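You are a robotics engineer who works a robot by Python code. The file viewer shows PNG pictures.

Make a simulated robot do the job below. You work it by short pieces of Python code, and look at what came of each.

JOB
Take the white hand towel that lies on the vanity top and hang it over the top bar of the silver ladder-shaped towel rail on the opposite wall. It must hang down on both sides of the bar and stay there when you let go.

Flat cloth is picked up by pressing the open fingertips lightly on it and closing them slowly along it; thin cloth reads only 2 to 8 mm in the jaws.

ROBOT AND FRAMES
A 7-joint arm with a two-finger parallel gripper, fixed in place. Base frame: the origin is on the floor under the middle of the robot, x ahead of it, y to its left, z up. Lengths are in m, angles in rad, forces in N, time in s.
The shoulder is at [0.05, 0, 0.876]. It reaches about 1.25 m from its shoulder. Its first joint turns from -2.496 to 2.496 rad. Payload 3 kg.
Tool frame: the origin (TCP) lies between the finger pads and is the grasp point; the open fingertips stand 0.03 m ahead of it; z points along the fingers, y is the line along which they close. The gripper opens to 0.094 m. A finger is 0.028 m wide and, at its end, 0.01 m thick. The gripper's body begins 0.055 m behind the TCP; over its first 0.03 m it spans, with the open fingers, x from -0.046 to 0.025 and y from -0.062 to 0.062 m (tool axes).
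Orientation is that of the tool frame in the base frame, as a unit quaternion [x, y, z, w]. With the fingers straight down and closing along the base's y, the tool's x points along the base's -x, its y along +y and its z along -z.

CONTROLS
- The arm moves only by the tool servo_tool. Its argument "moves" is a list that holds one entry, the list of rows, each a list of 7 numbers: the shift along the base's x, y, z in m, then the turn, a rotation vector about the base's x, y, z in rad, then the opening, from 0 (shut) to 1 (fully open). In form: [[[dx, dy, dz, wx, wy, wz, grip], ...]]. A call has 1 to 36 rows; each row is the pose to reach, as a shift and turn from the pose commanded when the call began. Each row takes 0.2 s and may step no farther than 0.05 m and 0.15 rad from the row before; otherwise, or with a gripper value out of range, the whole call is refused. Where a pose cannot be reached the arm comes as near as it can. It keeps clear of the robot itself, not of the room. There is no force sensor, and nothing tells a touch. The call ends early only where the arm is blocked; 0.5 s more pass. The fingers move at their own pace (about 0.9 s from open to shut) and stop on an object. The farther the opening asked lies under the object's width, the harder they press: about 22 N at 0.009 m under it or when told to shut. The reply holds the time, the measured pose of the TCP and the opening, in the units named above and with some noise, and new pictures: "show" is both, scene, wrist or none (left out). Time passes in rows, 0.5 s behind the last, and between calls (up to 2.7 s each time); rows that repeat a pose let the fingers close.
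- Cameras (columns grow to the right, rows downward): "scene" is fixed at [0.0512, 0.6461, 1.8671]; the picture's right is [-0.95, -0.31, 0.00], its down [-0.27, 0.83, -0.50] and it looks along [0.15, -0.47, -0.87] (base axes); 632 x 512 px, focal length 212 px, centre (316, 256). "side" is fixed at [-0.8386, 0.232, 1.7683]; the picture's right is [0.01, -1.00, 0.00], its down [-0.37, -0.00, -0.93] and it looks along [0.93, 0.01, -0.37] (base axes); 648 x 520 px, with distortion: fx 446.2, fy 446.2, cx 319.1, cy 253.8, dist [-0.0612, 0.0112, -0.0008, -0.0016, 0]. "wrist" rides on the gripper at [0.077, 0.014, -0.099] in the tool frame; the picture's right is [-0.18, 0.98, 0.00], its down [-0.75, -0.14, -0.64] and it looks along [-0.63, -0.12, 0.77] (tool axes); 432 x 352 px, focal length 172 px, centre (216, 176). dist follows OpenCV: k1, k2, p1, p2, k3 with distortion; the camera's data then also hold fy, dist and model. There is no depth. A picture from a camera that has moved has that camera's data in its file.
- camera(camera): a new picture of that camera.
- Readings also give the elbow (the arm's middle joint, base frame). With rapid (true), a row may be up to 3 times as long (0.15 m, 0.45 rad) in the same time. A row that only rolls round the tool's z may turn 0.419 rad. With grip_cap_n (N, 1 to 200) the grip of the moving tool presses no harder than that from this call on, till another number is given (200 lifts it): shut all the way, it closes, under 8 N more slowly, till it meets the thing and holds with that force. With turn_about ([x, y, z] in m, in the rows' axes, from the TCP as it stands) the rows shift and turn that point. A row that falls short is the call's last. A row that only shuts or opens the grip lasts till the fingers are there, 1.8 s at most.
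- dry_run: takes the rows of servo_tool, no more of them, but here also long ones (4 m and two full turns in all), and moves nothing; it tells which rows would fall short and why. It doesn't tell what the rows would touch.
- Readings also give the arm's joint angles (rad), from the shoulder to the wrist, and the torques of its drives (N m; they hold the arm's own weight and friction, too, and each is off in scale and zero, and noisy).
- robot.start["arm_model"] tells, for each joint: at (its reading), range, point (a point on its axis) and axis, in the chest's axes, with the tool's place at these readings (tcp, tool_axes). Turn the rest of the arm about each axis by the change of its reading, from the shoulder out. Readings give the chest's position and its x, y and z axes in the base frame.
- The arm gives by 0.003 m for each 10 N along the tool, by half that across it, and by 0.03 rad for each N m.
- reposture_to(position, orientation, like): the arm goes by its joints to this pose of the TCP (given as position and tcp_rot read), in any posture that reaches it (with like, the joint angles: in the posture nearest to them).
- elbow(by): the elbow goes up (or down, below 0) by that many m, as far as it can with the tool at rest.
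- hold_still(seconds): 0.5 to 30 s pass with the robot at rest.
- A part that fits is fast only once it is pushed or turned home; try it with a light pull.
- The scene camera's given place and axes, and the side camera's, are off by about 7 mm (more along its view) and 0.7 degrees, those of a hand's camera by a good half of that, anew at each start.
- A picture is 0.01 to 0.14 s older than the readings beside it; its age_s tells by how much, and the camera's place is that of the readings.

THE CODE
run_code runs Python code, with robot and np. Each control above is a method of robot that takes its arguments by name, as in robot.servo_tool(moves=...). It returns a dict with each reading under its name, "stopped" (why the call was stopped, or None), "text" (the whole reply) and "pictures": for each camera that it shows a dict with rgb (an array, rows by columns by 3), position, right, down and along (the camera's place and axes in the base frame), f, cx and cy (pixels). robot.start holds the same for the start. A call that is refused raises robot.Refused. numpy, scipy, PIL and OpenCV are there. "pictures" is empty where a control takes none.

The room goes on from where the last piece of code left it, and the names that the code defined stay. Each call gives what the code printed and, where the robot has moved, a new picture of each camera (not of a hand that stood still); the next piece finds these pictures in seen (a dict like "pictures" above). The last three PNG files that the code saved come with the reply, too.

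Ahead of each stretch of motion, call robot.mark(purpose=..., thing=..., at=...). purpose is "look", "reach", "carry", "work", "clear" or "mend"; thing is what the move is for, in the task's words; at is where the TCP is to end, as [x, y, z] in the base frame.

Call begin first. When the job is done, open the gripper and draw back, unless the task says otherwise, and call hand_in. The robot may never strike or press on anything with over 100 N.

Request:
begin()

```text
The code runs in /workdir/runs/start0.
time_s: 0.0
position: [0.5613, 0.1146, 1.189]
tcp_rot: [0.0, 1.0, 0.0, 0.0]
grip_width: 0.0941
joint angles: [-0.241, 0.079, 0.016, 0.346, -0.031, 0.51, 0.234]
joint torques: [-1.05, -22.32, -1.83, -3.61, 0.0, -0.37, 0.17]
elbow: [0.3086, 0.0527, 1.5065]
chest position: [-0.0003, -0.0004, 0.9612]
chest axes: [[1.0, 0.0, -0.0001], [0.0, 1.0, 0.0], [0.0001, 0.0, 1.0]]
at 0 s; pictures: scene, wrist, side
```

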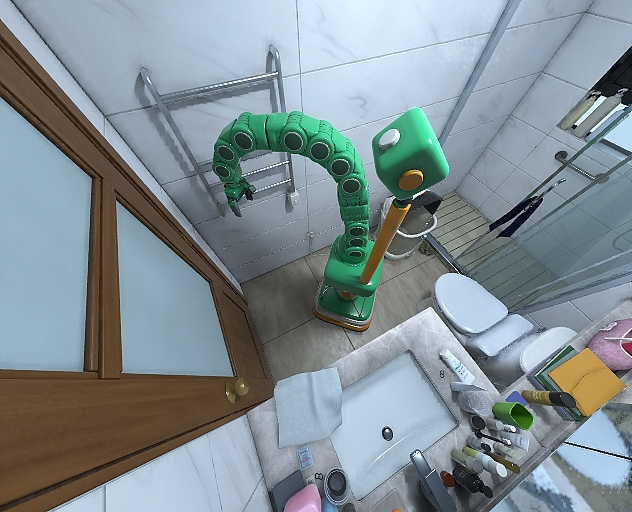

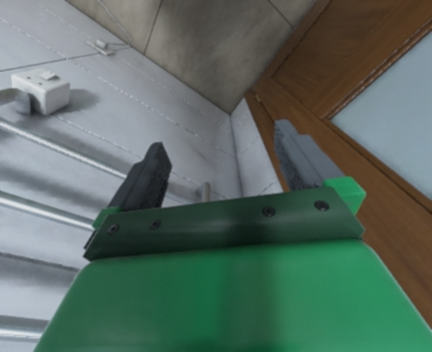

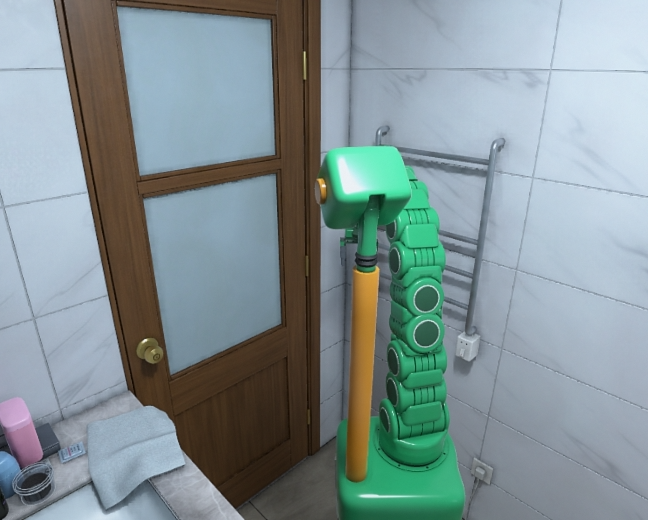

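```python
import numpy as np, cv2, json, os
from PIL import Image
print(robot.start.keys())
print(robot.start['arm_model'])
for k,p in robot.start['pictures'].items():
    print(k,{a:(b if a!='rgb' else b.shape) for a,b in p.items()})
print(robot.start['text'])
P0=robot.start['pictures']
def crop(p,box,s,name):
    rgb=p['rgb'] if isinstance(p,dict) else p
    x0,y0,x1,y1=box
    im=Image.fromarray(rgb[y0:y1,x0:x1]).resize(((x1-x0)*s,(y1-y0)*s),Image.BICUBIC)
    im.save(name)
crop(P0['scene'],(0,0,632,512),2,'a.png')
crop(P0['side'],(0,0,648,520),2,'b.png')
print(os.getcwd())
```

```text
dict_keys(['stopped', 'text', 'time_s', 'position', 'tcp_rot', 'grip_width', 'joint angles', 'joint torques', 'elbow', 'chest position', 'chest axes', 'pictures', 'arm_model'])
{'at': [-0.24016, 0.07802, 0.01588, 0.34488, -0.03089, 0.50929, 0.23422], 'range': [[-2.46091, 2.46091], [-0.41888, 0.64577], [-0.62832, 0.62832], [-0.29671, 0.64577], [-2.86234, 2.86234], [-0.68068, 0.68068], [-3.00197, 3.00197]], 'point': [[0.0499, 0.0, -0.0848], [0.0685, 0.0045, 0.1626], [0.1056, 0.0123, 0.3218], [0.3087, 0.0534, 0.5434], [0.3882, 0.0724, 0.5399], [0.5619, 0.1138, 0.4226], [0.5619, 0.1138, 0.3626]], 'axis': [[0.0001, 0.0, -1.0], [-0.7138, 2.9139, 0.0001], [1.8897, 0.4629, -0.4634], [-0.9227, 3.8902, 0.1234], [0.9718, 0.2319, -0.0429], [-0.6962, 2.9181, -0.0001], [0.0002, 0.0, -1.0]], 'slides': [False, False, False, False, False, False, False], 'tcp': [0.562, 0.1138, 0.2276], 'tool_axes': [[-1.0, 0.0, -0.0002], [0.0, 1.0, 0.0], [0.0002, 0.0, -1.0]]}
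scene {'position': array([0.0512, 0.6461, 1.8671]), 'right': array([-0.9509, -0.3095,  0.    ]), 'down': array([-0.2686,  0.8253, -0.4967]), 'along': array([ 0.1537, -0.4723, -0.8679]), 'f': 211.8, 'cx': 316.0, 'cy': 256.0, 'age_s': 0.094, 'rgb': (512, 632, 3)}
wrist {'position': array([0.4856, 0.1268, 1.2865]), 'right': array([1.855e-01, 9.826e-01, 5.000e-04]), 'down': array([ 0.754 , -0.1427,  0.6413]), 'along': array([ 0.6302, -0.1185, -0.7674]), 'f': 171.5, 'cx': 216.0, 'cy': 176.0, 'age_s': 0.087, 'rgb': (352, 432, 3)}
side {'position': array([-0.8386,  0.232 ,  1.7683]), 'right': array([ 0.0114, -0.9999,  0.    ]), 'down': array([-0.3732, -0.0042, -0.9277]), 'along': array([ 0.9277,  0.0105, -0.3732]), 'f': 446.2, 'cx': 319.1, 'cy': 253.8, 'fy': 446.2, 'dist': array([-0.0612,  0.0112, -0.0008, -0.0016,  0.    ]), 'model': 'radial', 'age_s': 0.093, 'rgb': (520, 648, 3)}
time_s: 0.0
position: [0.5613, 0.1146, 1.189]
tcp_rot: [0.0, 1.0, 0.0, 0.0]
grip_width: 0.0941
joint angles: [-0.241, 0.079, 0.016, 0.346, -0.031, 0.51, 0.234]
joint torques: [-1.05, -22.32, -1.83, -3.61, 0.0, -0.37, 0.17]
elbow: [0.3086, 0.0527, 1.5065]
chest position: [-0.0003, -0.0004, 0.9612]
chest axes: [[1.0, 0.0, -0.0001], [0.0, 1.0, 0.0], [0.0001, 0.0, 1.0]]
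/workdir/runs/start0
at 0 s; pictures: a.png, b.png
```

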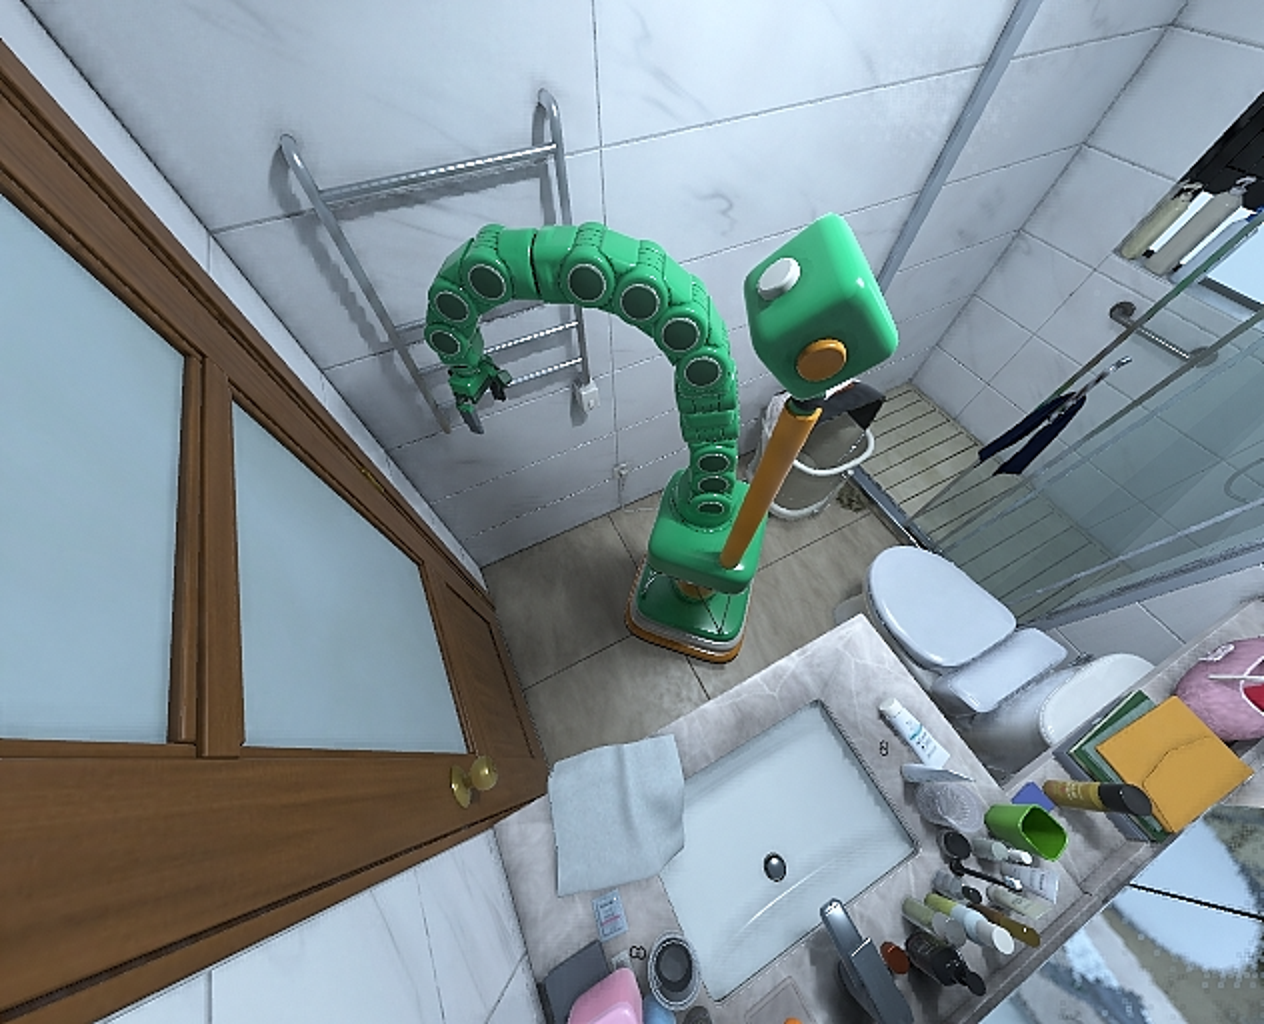

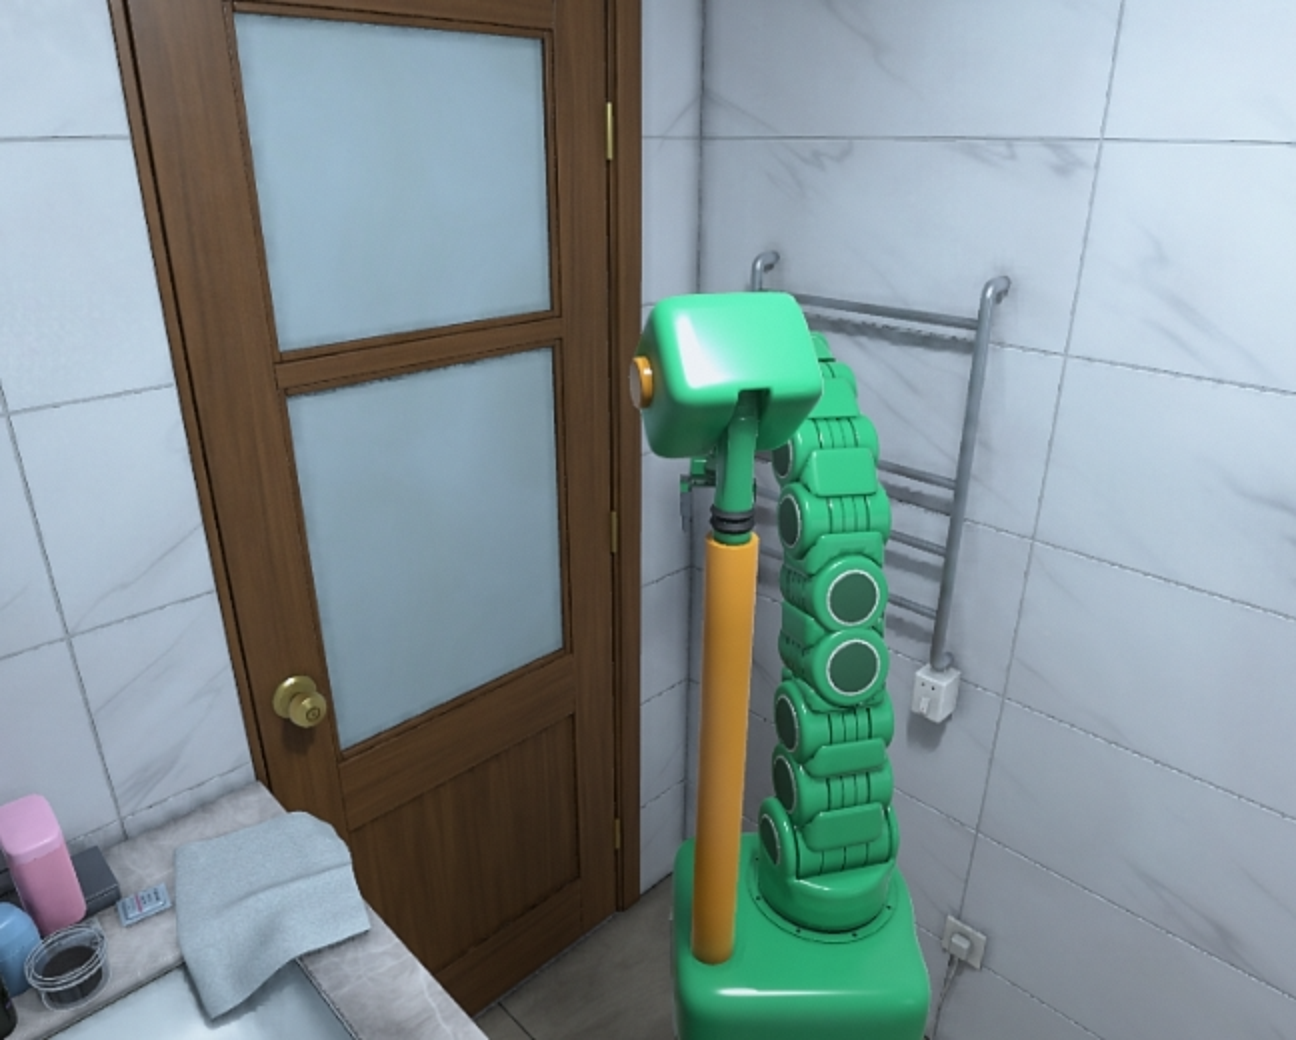

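```python
def avg(cam,n=6):
    ims=[]
    for i in range(n):
        p=robot.camera(camera=cam)['pictures'][cam]
        ims.append(p['rgb'].astype(float))
    p=dict(p); p['rgb']=np.clip(np.mean(ims,0),0,255).astype(np.uint8)
    return p
def gcrop(p,box,s,name,step=10,pts=None):
    from PIL import ImageDraw
    rgb=p['rgb'] if isinstance(p,dict) else p
    x0,y0,x1,y1=box
    im=Image.fromarray(rgb[y0:y1,x0:x1]).resize(((x1-x0)*s,(y1-y0)*s),Image.BICUBIC)
    d=ImageDraw.Draw(im)
    for x in range((x0+step-1)//step*step,x1,step):
        X=(x-x0+0.5)*s; d.line([(X,0),(X,8)],fill=(255,0,0)); d.text((X+2,8),str(x),fill=(255,0,0))
    for y in range((y0+step-1)//step*step,y1,step):
        Y=(y-y0+0.5)*s; d.line([(0,Y),(8,Y)],fill=(255,0,0)); d.text((10,Y-5),str(y),fill=(255,0,0))
    if pts is not None:
        for (u,v) in pts:
            X=(u-x0+0.5)*s;Y=(v-y0+0.5)*s
            d.ellipse([X-2,Y-2,X+2,Y+2],fill=(255,0,0))
    im.save(name)
SC=avg('scene');SD=avg('side')
gcrop(SC,(240,345,380,485),8,'a.png')
gcrop(SD,(50,380,210,520),7,'b.png')
```

```text
at 0 s; pictures: a.png, b.png
```

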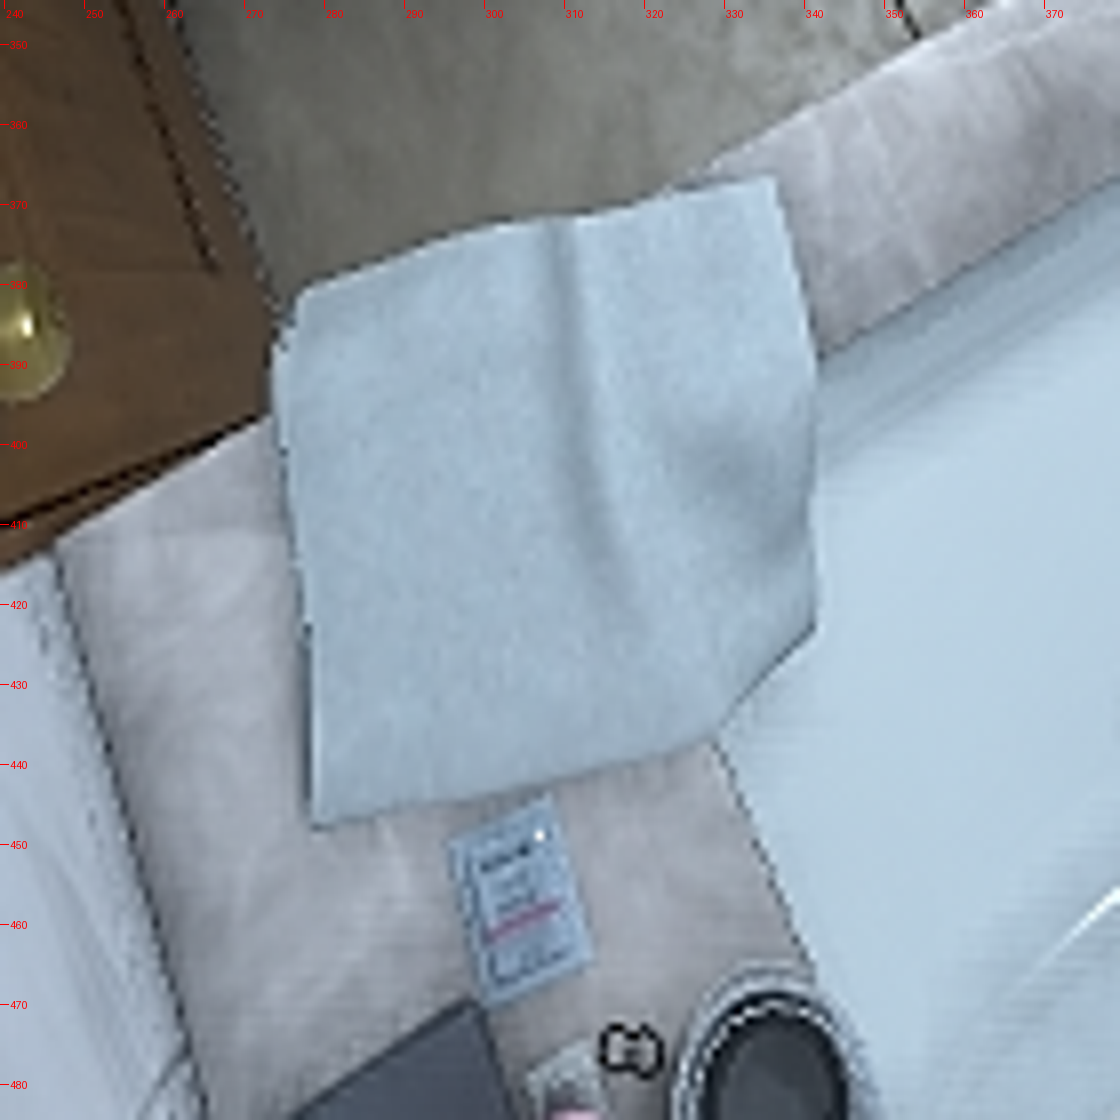

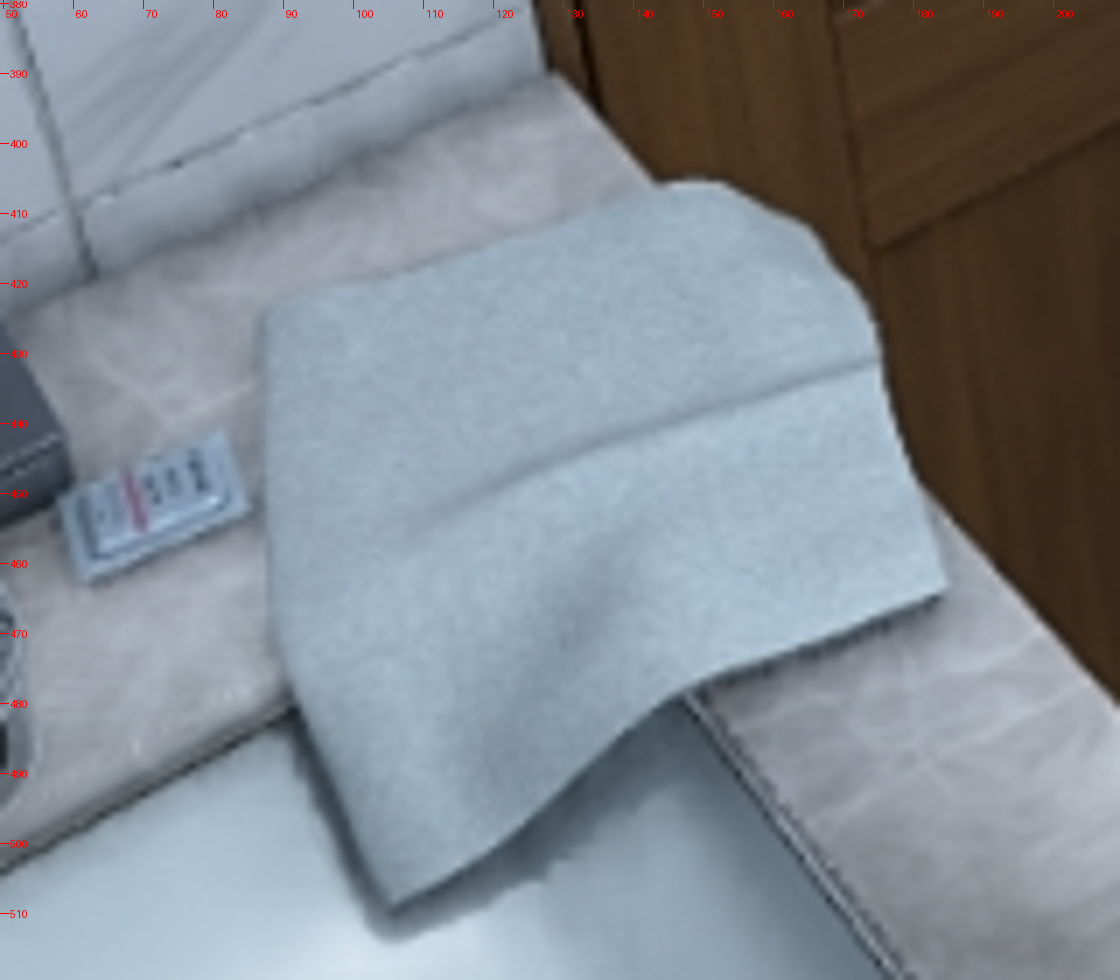

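```python
def ray(p,u,v):
    if 'dist' in p:
        K=np.array([[p['f'],0,p['cx']],[0,p.get('fy',p['f']),p['cy']],[0,0,1]])
        x,y=cv2.undistortPoints(np.array([[[u,v]]],float),K,np.array(p['dist'],float))[0,0]
    else:
        x=(u-p['cx'])/p['f'];y=(v-p['cy'])/p['f']
    d=np.array(p['along'])+x*np.array(p['right'])+y*np.array(p['down'])
    return np.array(p['position']),d/np.linalg.norm(d)
def proj(p,X):
    X=np.atleast_2d(X)-p['position']
    c=np.stack([X@p['right'],X@p['down'],X@p['along']],1)
    x=c[:,0]/c[:,2];y=c[:,1]/c[:,2]
    if 'dist' in p:
        k1,k2,p1,p2,k3=p['dist'];r2=x*x+y*y
        k=1+k1*r2+k2*r2*r2+k3*r2**3
        x,y=x*k+2*p1*x*y+p2*(r2+2*x*x),y*k+p1*(r2+2*y*y)+2*p2*x*y
    return np.stack([p['f']*x+p['cx'],p.get('fy',p['f'])*y+p['cy']],1)
def tri(*obs):
    A=np.zeros((3,3));b=np.zeros(3);R=[]
    for p,(u,v) in obs:
        o,d=ray(p,u,v);M=np.eye(3)-np.outer(d,d);A+=M;b+=M@o;R.append((o,M))
    X=np.linalg.solve(A,b)
    return X,[round(float(np.linalg.norm(M@(X-o))),4) for o,M in R]
def onz(p,u,v,z):
    o,d=ray(p,u,v);return o+d*(z-o[2])/d[2]
np.set_printoptions(precision=4,suppress=True)
for n,a,b in [('A back-left',(278.3,447.8),(87,424)),('B front right',(336,366.3),(184.3,464)),('C basin',(341.3,423),(105.5,509)),('vanity corner',(246,413),(128.5,389.5)),('ridge end',(311,371.3),(175.3,431.5)),
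 ('sachet1',(307.7,443.5),(85,452.5)),('sachet2',(295,449.5),(81,441)),('sachet3',(313.3,464.5),(61,462.5)),('knob',(243,386),(157,356))]:
    print(n,tri((SC,a),(SD,b)))
gcrop(SC,(125,30,315,230),6,'a.png')
gcrop(SD,(360,110,520,370),5,'b.png')
```

```text
A back-left (array([0.1122, 0.896 , 0.8661]), [0.001, 0.001])
B front right (array([-0.0161,  0.5815,  0.864 ]), [0.0008, 0.0008])
C basin (array([-0.0948,  0.7656,  0.7904]), [0.0016, 0.0016])
vanity corner (array([0.2705, 0.8416, 0.8613]), [0.0014, 0.0014])
ridge end (array([0.0777, 0.6313, 0.8803]), [0.0013, 0.0013])
sachet1 (array([0.0152, 0.8541, 0.8605]), [0.0002, 0.0002])
sachet2 (array([0.0532, 0.8837, 0.8617]), [0.0001, 0.0001])
sachet3 (array([-0.0214,  0.9001,  0.8617]), [0.001, 0.001])
knob (array([0.2959, 0.7485, 0.9696]), [0.006, 0.006])
at 0 s; pictures: a.png, b.png
```

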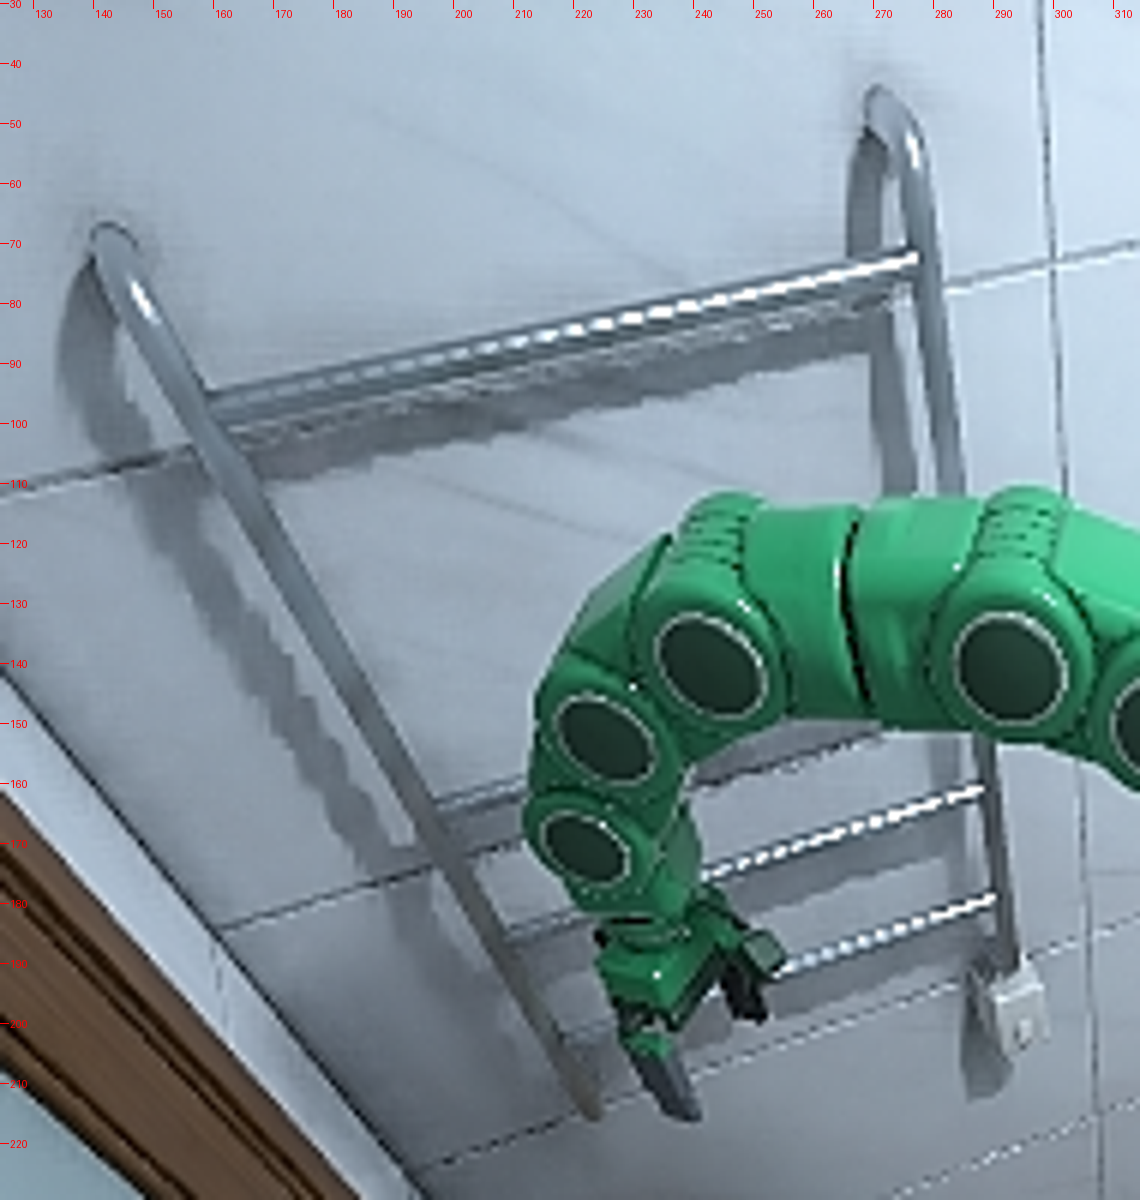

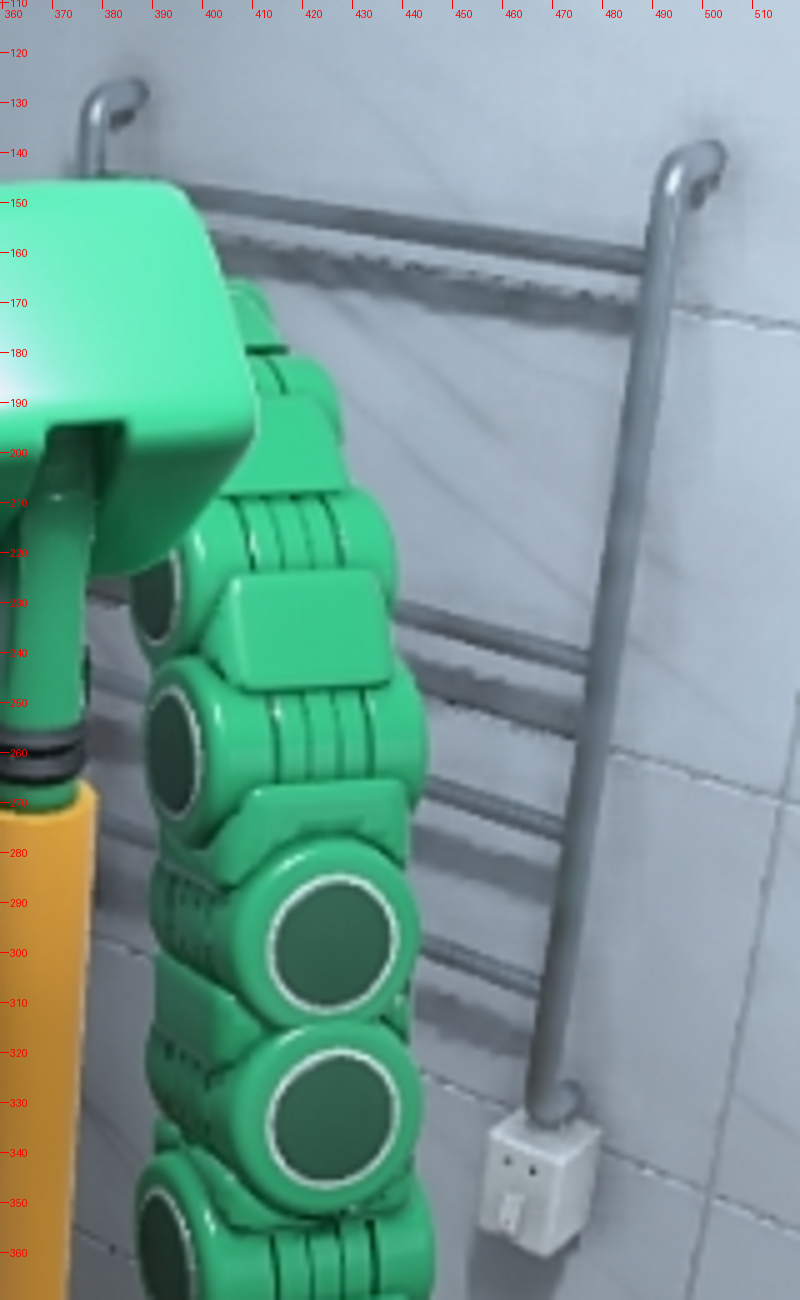

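```python
for n,a,b in [('top bar right end (post centre)',(279,72.5),(491.3,162)),('top bar left end',(157.5,98.8),(377.5,146)),
 ('right wall mount',(271,48),(501,141)),('left wall mount',(143.3,70.5),(386,128)),
 ('bar3 right',(290,160.6),(474,276)),('bar4 right',(292,178.8),(470,307.5)),
 ('tile cross',(299.8,73.5),(532,178)),('tile cross2',(309.5,211),(498.5,349)),('switch',(295,201),(461.5,351))]:
    print(n,tri((SC,a),(SD,b)))
gcrop(SC,(285,55,325,95),16,'a.png',5)
gcrop(SD,(480,125,560,205),10,'b.png',5)
gcrop(SD,(365,115,425,175),14,'c.png',5)
```

```text
top bar right end (post centre) (array([ 0.4954, -0.267 ,  1.523 ]), [0.0079, 0.0079])
top bar left end (array([0.8011, 0.0422, 1.5229]), [0.008, 0.008])
right wall mount (array([ 0.5329, -0.3026,  1.5797]), [0.0085, 0.0085])
left wall mount (array([0.8342, 0.0096, 1.5833]), [0.0077, 0.0077])
bar3 right (array([ 0.4903, -0.2597,  1.1514]), [0.0065, 0.0065])
bar4 right (array([ 0.4924, -0.2618,  1.032 ]), [0.0074, 0.0074])
tile cross (array([ 0.4562, -0.3814,  1.485 ]), [0.0071, 0.0071])
tile cross2 (array([ 0.3849, -0.2828,  0.8845]), [0.082, 0.082])
switch (array([ 0.4862, -0.2532,  0.8624]), [0.0057, 0.0057])
at 0 s; pictures: a.png, b.png, c.png
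```

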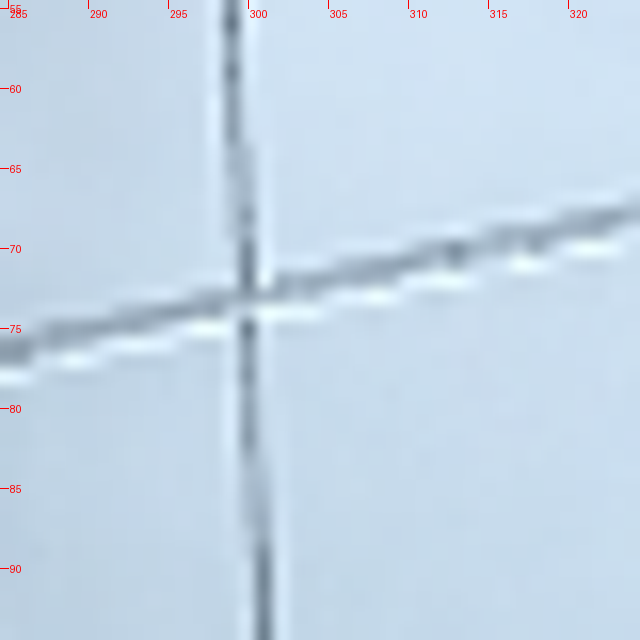

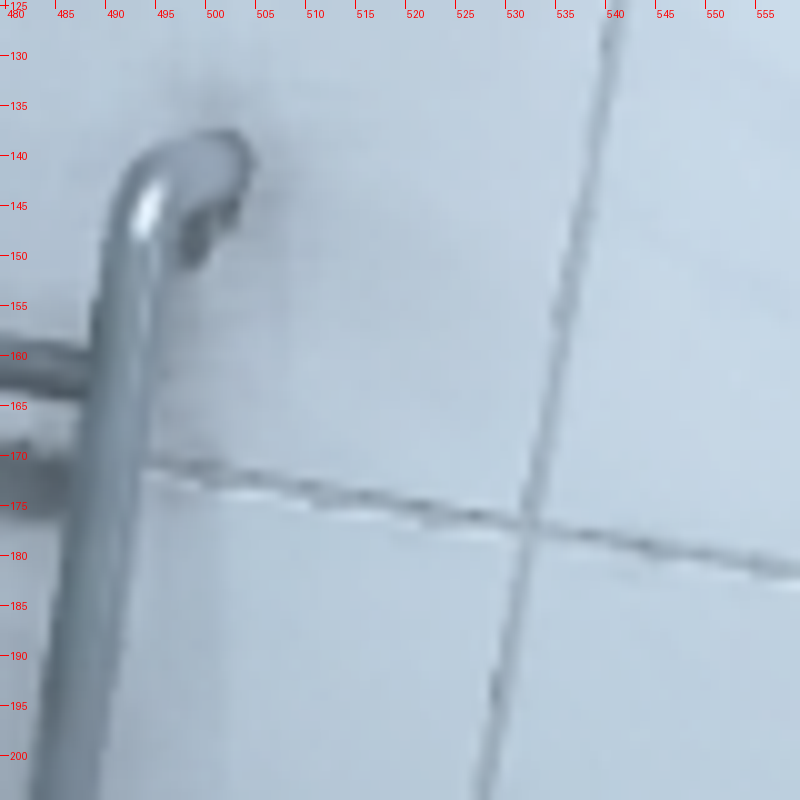

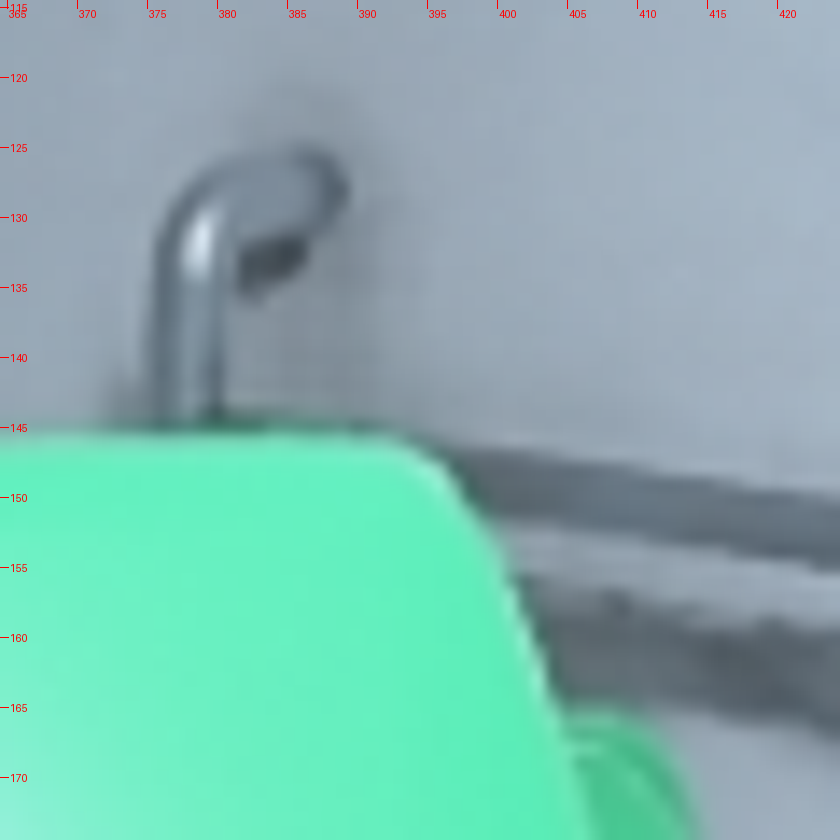

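```python
import time,datetime
print(os.cpu_count())
from scipy.spatial.transform import Rotation as Rot
from scipy.optimize import least_squares
def Rx(a): return Rot.from_rotvec([a,0,0]).as_matrix()
def Ry(a): return Rot.from_rotvec([0,a,0]).as_matrix()
def Rz(a): return Rot.from_rotvec([0,0,a]).as_matrix()
def fk(q,s3=1,s5=1,s7=1):
    L=0.082;p=np.array([0.05,0,0.9612]);R=Rz(-q[0]);pts=[p.copy()]
    for i in range(3):
        R=R@Ry(q[1]);p=p+R[:,2]*L;pts.append(p)
    for i in range(2):
        R=R@Rx(s3*q[2]);p=p+R[:,2]*L;pts.append(p)
    for i in range(4):
        R=R@Ry(q[3]);p=p+R[:,2]*L;pts.append(p)
    R=R@Rz(s5*q[4]);p=p+R[:,2]*0.069;pts.append(p)
    for i in range(3):
        R=R@Ry(q[5]);p=p+R[:,2]*(L if i<2 else 0.06);pts.append(p)
    R=R@Rz(s7*q[6]);p=p+R[:,2]*0.135;pts.append(p)
    return p,R,np.array(pts)
am=robot.start['arm_model']
p,R,pts=fk(am['at']);print(p-[0,0,0.9612],am['tcp']);print(R.T);print(pts[8])
# room frame
TH=np.deg2rad(45.3);T=np.array([np.cos(TH),np.sin(TH),0]);N=np.array([np.sin(TH),-np.cos(TH),0]);Z=np.array([0,0,1.])
def room(X): X=np.asarray(X);return np.stack([X@T,X@N,X@Z],-1)
def base(t,n,z): return t*T+n*N+z*Z
def sc8(x,y): return (240+x/8-0.5,345+y/8-0.5)
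def sd7(x,y): return (50+x/7-0.5,380+y/7-0.5)
outl_sc={'AD':[(312,828),(310,700),(300,570),(282,480),(272,410),(272,355),(300,295)],
 'DB':[(300,295),(370,268),(440,240),(510,220),(575,215),(630,205),(690,188),(772,175)],
 'BC':[(772,175),(795,270),(818,360),(815,450),(814,540),(817,628)],
 'CA':[(817,628),(770,675),(715,738),(620,765),(540,785),(430,808),(312,828)]}
outl_sd={'AD':[(262,312),(330,285),(420,268),(520,235),(600,205),(660,184),(710,180)],
 'DB':[(710,180),(810,225),(865,295),(882,360),(895,430),(920,490),(945,592)],
 'BC':[(945,592),(850,630),(770,660),(690,688),(620,740),(520,825),(392,905)],
 'CA':[(392,905),(340,800),(295,695),(272,600),(266,480),(260,380),(262,312)]}
for k in outl_sc:
    print(k)
    P2=np.array([sd7(*x) for x in outl_sd[k]]);P2=np.concatenate([np.linspace(P2[i],P2[i+1],20) for i in range(len(P2)-1)])
    prev=None;Ls=0
    for x in outl_sc[k]:
        a=sc8(*x);res=[tri((SC,a),(SD,b)) for b in P2];i=np.argmin([r[1][0] for r in res]);X=res[i][0]
        if prev is not None: Ls+=np.linalg.norm(X-prev)
        prev=X
        print('  ',room(X),res[i][1],'on z.865',room(onz(SC,*a,0.865)),round(Ls,3))
print('head',tri((SC,(411,180)),(SD,(320,191))),tri((SC,(366,280)),(SD,(356,477))),tri((SC,(402,205)),(SD,(366,268))))
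```

```text
2
[0.563  0.114  0.2283] [0.562, 0.1138, 0.2276]
[[-1.      0.0001 -0.    ]
 [ 0.0001  1.      0.    ]
 [ 0.      0.     -1.    ]]
[0.3094 0.0536 1.5056]
AD
   [ 0.7151 -0.551   0.8666] [0.0012, 0.0012] on z.865 [ 0.7159 -0.5524  0.865 ] 0
   [ 0.6987 -0.5102  0.8707] [0.0004, 0.0004] on z.865 [ 0.6997 -0.5103  0.865 ] 0.044
   [ 0.6845 -0.4626  0.8698] [0.0005, 0.0005] on z.865 [ 0.6856 -0.4632  0.865 ] 0.094
   [ 0.6796 -0.4267  0.8685] [0.0003, 0.0003] on z.865 [ 0.6801 -0.4265  0.865 ] 0.13
   [ 0.6734 -0.3977  0.8681] [0.0, 0.0] on z.865 [ 0.6739 -0.3976  0.865 ] 0.16
   [ 0.6665 -0.3785  0.8639] [0.0027, 0.0027] on z.865 [ 0.6654 -0.3761  0.865 ] 0.181
   [ 0.6459 -0.373   0.878 ] [0.0146, 0.0146] on z.865 [ 0.6432 -0.3584  0.865 ] 0.206
DB
   [ 0.6464 -0.3568  0.8421] [0.0003, 0.0003] on z.865 [ 0.6432 -0.3584  0.865 ] 0
   [ 0.6069 -0.3636  0.8639] [0.0001, 0.0001] on z.865 [ 0.6068 -0.3638  0.865 ] 0.046
   [ 0.5692 -0.3691  0.8724] [0.0001, 0.0001] on z.865 [ 0.5697 -0.3688  0.865 ] 0.085
   [ 0.5327 -0.3781  0.8908] [0.0001, 0.0001] on z.865 [ 0.5337 -0.3772  0.865 ] 0.127
   [ 0.5022 -0.392   0.9234] [0.0001, 0.0001] on z.865 [ 0.5027 -0.3906  0.865 ] 0.173
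   [ 0.4768 -0.4011  0.9442] [0.0, 0.0] on z.865 [ 0.4752 -0.3996  0.865 ] 0.207
   [ 0.4448 -0.4073  0.8879] [0.0, 0.0] on z.865 [ 0.4437 -0.407   0.865 ] 0.273
   [ 0.4075 -0.4213  0.9189] [0.0, 0.0] on z.865 [ 0.4025 -0.4215  0.865 ] 0.323
BC
   [ 0.4023 -0.4212  0.8634] [0.0003, 0.0003] on z.865 [ 0.4025 -0.4215  0.865 ] 0
   [ 0.4133 -0.4641  0.863 ] [0.0004, 0.0004] on z.865 [ 0.4136 -0.4643  0.865 ] 0.044
   [ 0.4231 -0.5032  0.8647] [0.0001, 0.0001] on z.865 [ 0.4231 -0.5033  0.865 ] 0.085
   [ 0.4421 -0.5377  0.838 ] [0.0002, 0.0002] on z.865 [ 0.4436 -0.5348  0.865 ] 0.132
   [ 0.4604 -0.5736  0.8097] [0.0001, 0.0001] on z.865 [ 0.4622 -0.5654  0.865 ] 0.181
   [ 0.4763 -0.6061  0.7924] [0.0017, 0.0017] on z.865 [ 0.4781 -0.5949  0.865 ] 0.222
CA
   [ 0.477  -0.6057  0.8032] [0.0001, 0.0001] on z.865 [ 0.4781 -0.5949  0.865 ] 0
   [ 0.5067 -0.6065  0.8271] [0.0002, 0.0002] on z.865 [ 0.5064 -0.5998  0.865 ] 0.038
   [ 0.5387 -0.602   0.8959] [0.0, 0.0] on z.865 [ 0.5401 -0.6079  0.865 ] 0.114
   [ 0.5764 -0.5827  0.9419] [0.0, 0.0] on z.865 [ 0.5831 -0.5964  0.865 ] 0.177
   [ 0.6118 -0.5765  0.9176] [0.0007, 0.0007] on z.865 [ 0.6185 -0.586   0.865 ] 0.22
   [ 0.6639 -0.5677  0.875 ] [0.0012, 0.0012] on z.865 [ 0.6661 -0.5704  0.865 ] 0.288
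   [ 0.7237 -0.5565  0.8284] [0.0009, 0.0009] on z.865 [ 0.7159 -0.5524  0.865 ] 0.365
head (array([-0.0263,  0.2418,  1.5643]), [0.0037, 0.0037]) (array([-0.0567,  0.1547,  0.8705]), [0.004, 0.004]) (array([-0.0494,  0.1553,  1.4159]), [0.0074, 0.0074])
at 0 s; pictures: none, as the robot has not moved
```

```python
import scipy.sparse as sp, scipy.sparse.linalg as spl
from PIL import ImageDraw
class Cloth:
    def __init__(s,nu=21,nv=17,Lu=0.28,Lv=0.22,c=0.03):
        s.nu,s.nv=nu,nv
        U,V=np.meshgrid(np.linspace(0,Lu,nu),np.linspace(-Lv/2,Lv/2,nv),indexing='ij')
        s.uv=np.stack([U.ravel(),V.ravel()],1);n=nu*nv;idx=np.arange(n).reshape(nu,nv);F=[]
        for i in range(nu-1):
            for j in range(nv-1):
                a,b,cc,d=idx[i,j],idx[i+1,j],idx[i+1,j+1],idx[i,j+1]
                F+= [(a,b,cc),(a,cc,d)] if (i+j)%2 else [(a,b,d),(b,cc,d)]
        s.F=np.array(F);E={}
        for f in F:
            for k in range(3): E.setdefault(tuple(sorted((f[k],f[(k+1)%3]))),[]).append(f[(k+2)%3])
        s.E=np.array(list(E));s.l0=np.linalg.norm(s.uv[s.E[:,0]]-s.uv[s.E[:,1]],axis=1)
        A=Lu*Lv/len(F);s.m=np.zeros(n);np.add.at(s.m,s.F.ravel(),A/3)
        Q=sp.lil_matrix((n,n))
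        cot=lambda a,b:a@b/abs(a[0]*b[1]-a[1]*b[0])
        for (a,b),o in E.items():
            if len(o)<2: continue
            x0,x1,x2,x3=s.uv[[a,b,o[0],o[1]]];e0=x1-x0;e1=x2-x0;e2=x3-x0;e3=x2-x1;e4=x3-x1
            c1,c2,c3,c4=cot(e0,e1),cot(e0,e2),cot(-e0,e3),cot(-e0,e4)
            K=np.array([c3+c4,c1+c2,-c1-c3,-c2-c4]);ii=[a,b,o[0],o[1]]
            Q[np.ix_(ii,ii)]=Q[np.ix_(ii,ii)].toarray()+np.outer(K,K)/(2*A)
        s.Q=Q.tocsr()*c**3;s.n=n;s.idx=idx
        ne=len(s.E);s.D=sp.csr_matrix((np.r_[np.ones(ne),-np.ones(ne)],(np.r_[np.arange(ne),np.arange(ne)],np.r_[s.E[:,0],s.E[:,1]])),(ne,n))
    def run(s,x,pin,pinx,steps=400,coll=None,ks=15.,dt=0.02):
        W=np.zeros(s.n);W[pin]=500;v=np.zeros_like(x);M=s.m/9.81/dt**2
        lu=spl.splu((sp.diags(M+W)+ks*s.D.T@s.D+s.Q).tocsc())
        from scipy.optimize import minimize
        for k in range(steps):
            px=np.zeros_like(x);px[pin]=pinx(k/steps) if callable(pinx) else pinx
            y=x+0.85*v;y[:,2]-=9.81*dt*dt
            def eg(z):
                d=s.D@z;l=np.linalg.norm(d,axis=1);Qz=s.Q@z
                e=0.5*np.sum(M[:,None]*(z-y)**2)+0.5*ks*np.sum((l-s.l0)**2)+0.5*np.sum(z*Qz)+0.5*np.sum(W[:,None]*(z-px)**2)
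                g=M[:,None]*(z-y)+ks*s.D.T@(d*(1-s.l0/l)[:,None])+Qz+W[:,None]*(z-px)
                if coll is not None:
                    pen=coll(z);e+=0.5*2*np.sum(pen**2);g=g+2*pen
                return e,g
            z=x+0.85*v;S=[];Y=[];e,g=eg(z)
            for it in range(25):
                q=g.copy();al=[]
                for a,b in zip(S[::-1],Y[::-1]): t=np.sum(a*q)/np.sum(a*b);q-=t*b;al.append(t)
                r=lu.solve(q)
                for a,b,t in zip(S,Y,al[::-1]): r+=a*(t-np.sum(b*r)/np.sum(a*b))
                st=1
                for _ in range(8):
                    e2,g2=eg(z-st*r)
                    if e2<=e: break
                    st*=0.4
                a=-st*r;b=g2-g
                if np.sum(a*b)>1e-20: S.append(a);Y.append(b);S=S[-8:];Y=Y[-8:]
                z=z+a;e,g=e2,g2
            v=z-x;x=z
        return x
def draw(cl,xs,name,labels):
    im=Image.new('RGB',(420*len(xs),900),'white');d=ImageDraw.Draw(im)
    for i,x in enumerate(xs):
        d.text((420*i+5,5),labels[i],fill='black')
        for (a,b,ox,oy) in [(0,2,130,80),(1,2,330,80),(0,1,200,700)]:
            P=np.stack([420*i+ox+x[:,a]*1000,oy-x[:,b]*1000],1)
            for r in cl.idx: d.line([tuple(q) for q in P[r]],fill='gray')
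            for r in cl.idx.T: d.line([tuple(q) for q in P[r]],fill='gray')
            d.line([tuple(q) for q in P[cl.idx[-1]]],fill='red',width=3)
            d.ellipse([420*i+ox-3,oy-3,420*i+ox+3,oy+3],fill='blue')
    im.save(name)
t0=time.time();xs=[];lab=[]
for c in (0.02,0.035):
    cl=Cloth(c=c)
    # x: along bar, y: toward wall, z: up ; clamp at middle of short edge
    for tilt in (0,-0.8):
        x=np.stack([cl.uv[:,1],(cl.uv[:,0]-0.028)*np.cos(tilt),(cl.uv[:,0]-0.028)*np.sin(tilt)],1)+np.random.randn(cl.n,3)*1e-4
        pin=np.where((cl.uv[:,0]<0.029)&(abs(cl.uv[:,1])<0.015))[0]
        x=cl.run(x,pin,x[pin].copy(),steps=120);xs.append(x);lab.append(f'c{c} tilt{tilt}')
draw(cl,xs,'a.png',lab);print(time.time()-t0)
```

```text
8.287126064300537
at 0 s; pictures: a.png
```

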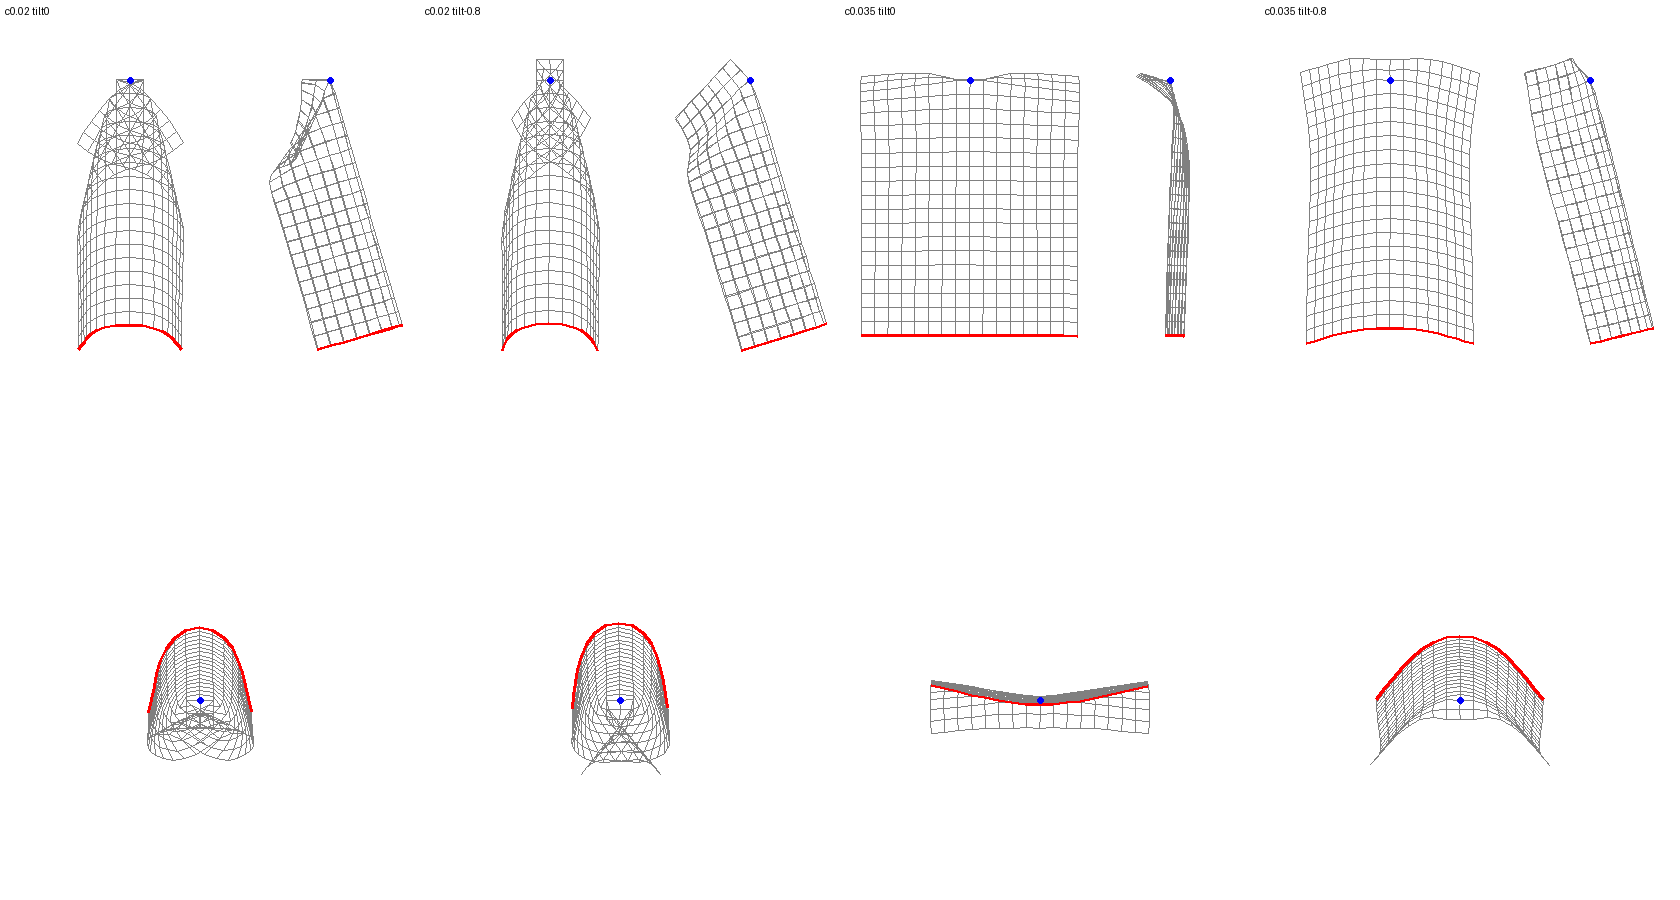

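```python
for n,a in [('rim front',(820,358)),('rim front',(1118,178)),('rim side',(715,738)),('rim side',(810,965)),('edge',(60,545)),('edge',(270,412)),('edge',(690,178)),('edge',(990,5))]:
    print(n,room(onz(SC,*sc8(*a),0.86)))
def vanity(z):
    t,n,h=z[:,0],z[:,1],z[:,2];pen=np.zeros_like(z)
    dz=0.864-h
    inside=(n<-0.397)&~((n<-0.503)&(t<0.542))&(dz>0)
    dfront=-0.397-n
    dbas=np.hypot(np.maximum(n+0.503,0),np.maximum(t-0.542,0))
    m=inside&(dz<=dfront+0.004)&(dz<=dbas+0.004);pen[m,2]=-dz[m]
    return pen
for c in (0.015,0.02,0.025,0.03,0.04):
    cl=Cloth(Lu=0.27,Lv=0.215,c=c,nu=25,nv=21)
    a=np.deg2rad(16);eu=np.array([-np.cos(a),-np.sin(a),0]);ev=np.array([-np.sin(a),np.cos(a),0])
    o=np.array([0.7159,-0.5524,0.864])+ev*0.1075
    x=o+cl.uv[:,:1]*eu+cl.uv[:,1:]*ev
    pin=np.where((cl.uv[:,0]<0.1)&(abs(cl.uv[:,1])<0.03))[0]
    x=cl.run(x,pin,x[pin].copy(),steps=60,coll=vanity)
    print(c,'C',x[cl.idx[-1,0]],'B',x[cl.idx[-1,-1]],'D',x[cl.idx[0,-1]])
```

```text
rim front [ 0.4215 -0.5035  0.86  ]
rim front [ 0.2406 -0.5063  0.86  ]
rim side [ 0.5403 -0.6089  0.86  ]
rim side [ 0.5406 -0.6952  0.86  ]
edge [ 0.7856 -0.4015  0.86  ]
edge [ 0.676  -0.3978  0.86  ]
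edge [ 0.4412 -0.4029  0.86  ]
edge [ 0.2535 -0.4044  0.86  ]
0.015 C [ 0.4845 -0.6068  0.787 ] B [ 0.3993 -0.4354  0.864 ] D [ 0.6555 -0.385   0.8129]
0.02 C [ 0.4713 -0.6144  0.8021] B [ 0.3967 -0.4275  0.864 ] D [ 0.6556 -0.3692  0.8197]
0.025 C [ 0.4654 -0.6184  0.8124] B [ 0.3965 -0.4241  0.864 ] D [ 0.656  -0.3585  0.829 ]
0.03 C [ 0.464  -0.6195  0.8159] B [ 0.3965 -0.423   0.864 ] D [ 0.6563 -0.3524  0.8377]
0.04 C [ 0.4623 -0.6209  0.8214] B [ 0.3967 -0.422   0.864 ] D [ 0.6564 -0.3475  0.8498]
at 0 s; pictures: none, as the robot has not moved
```

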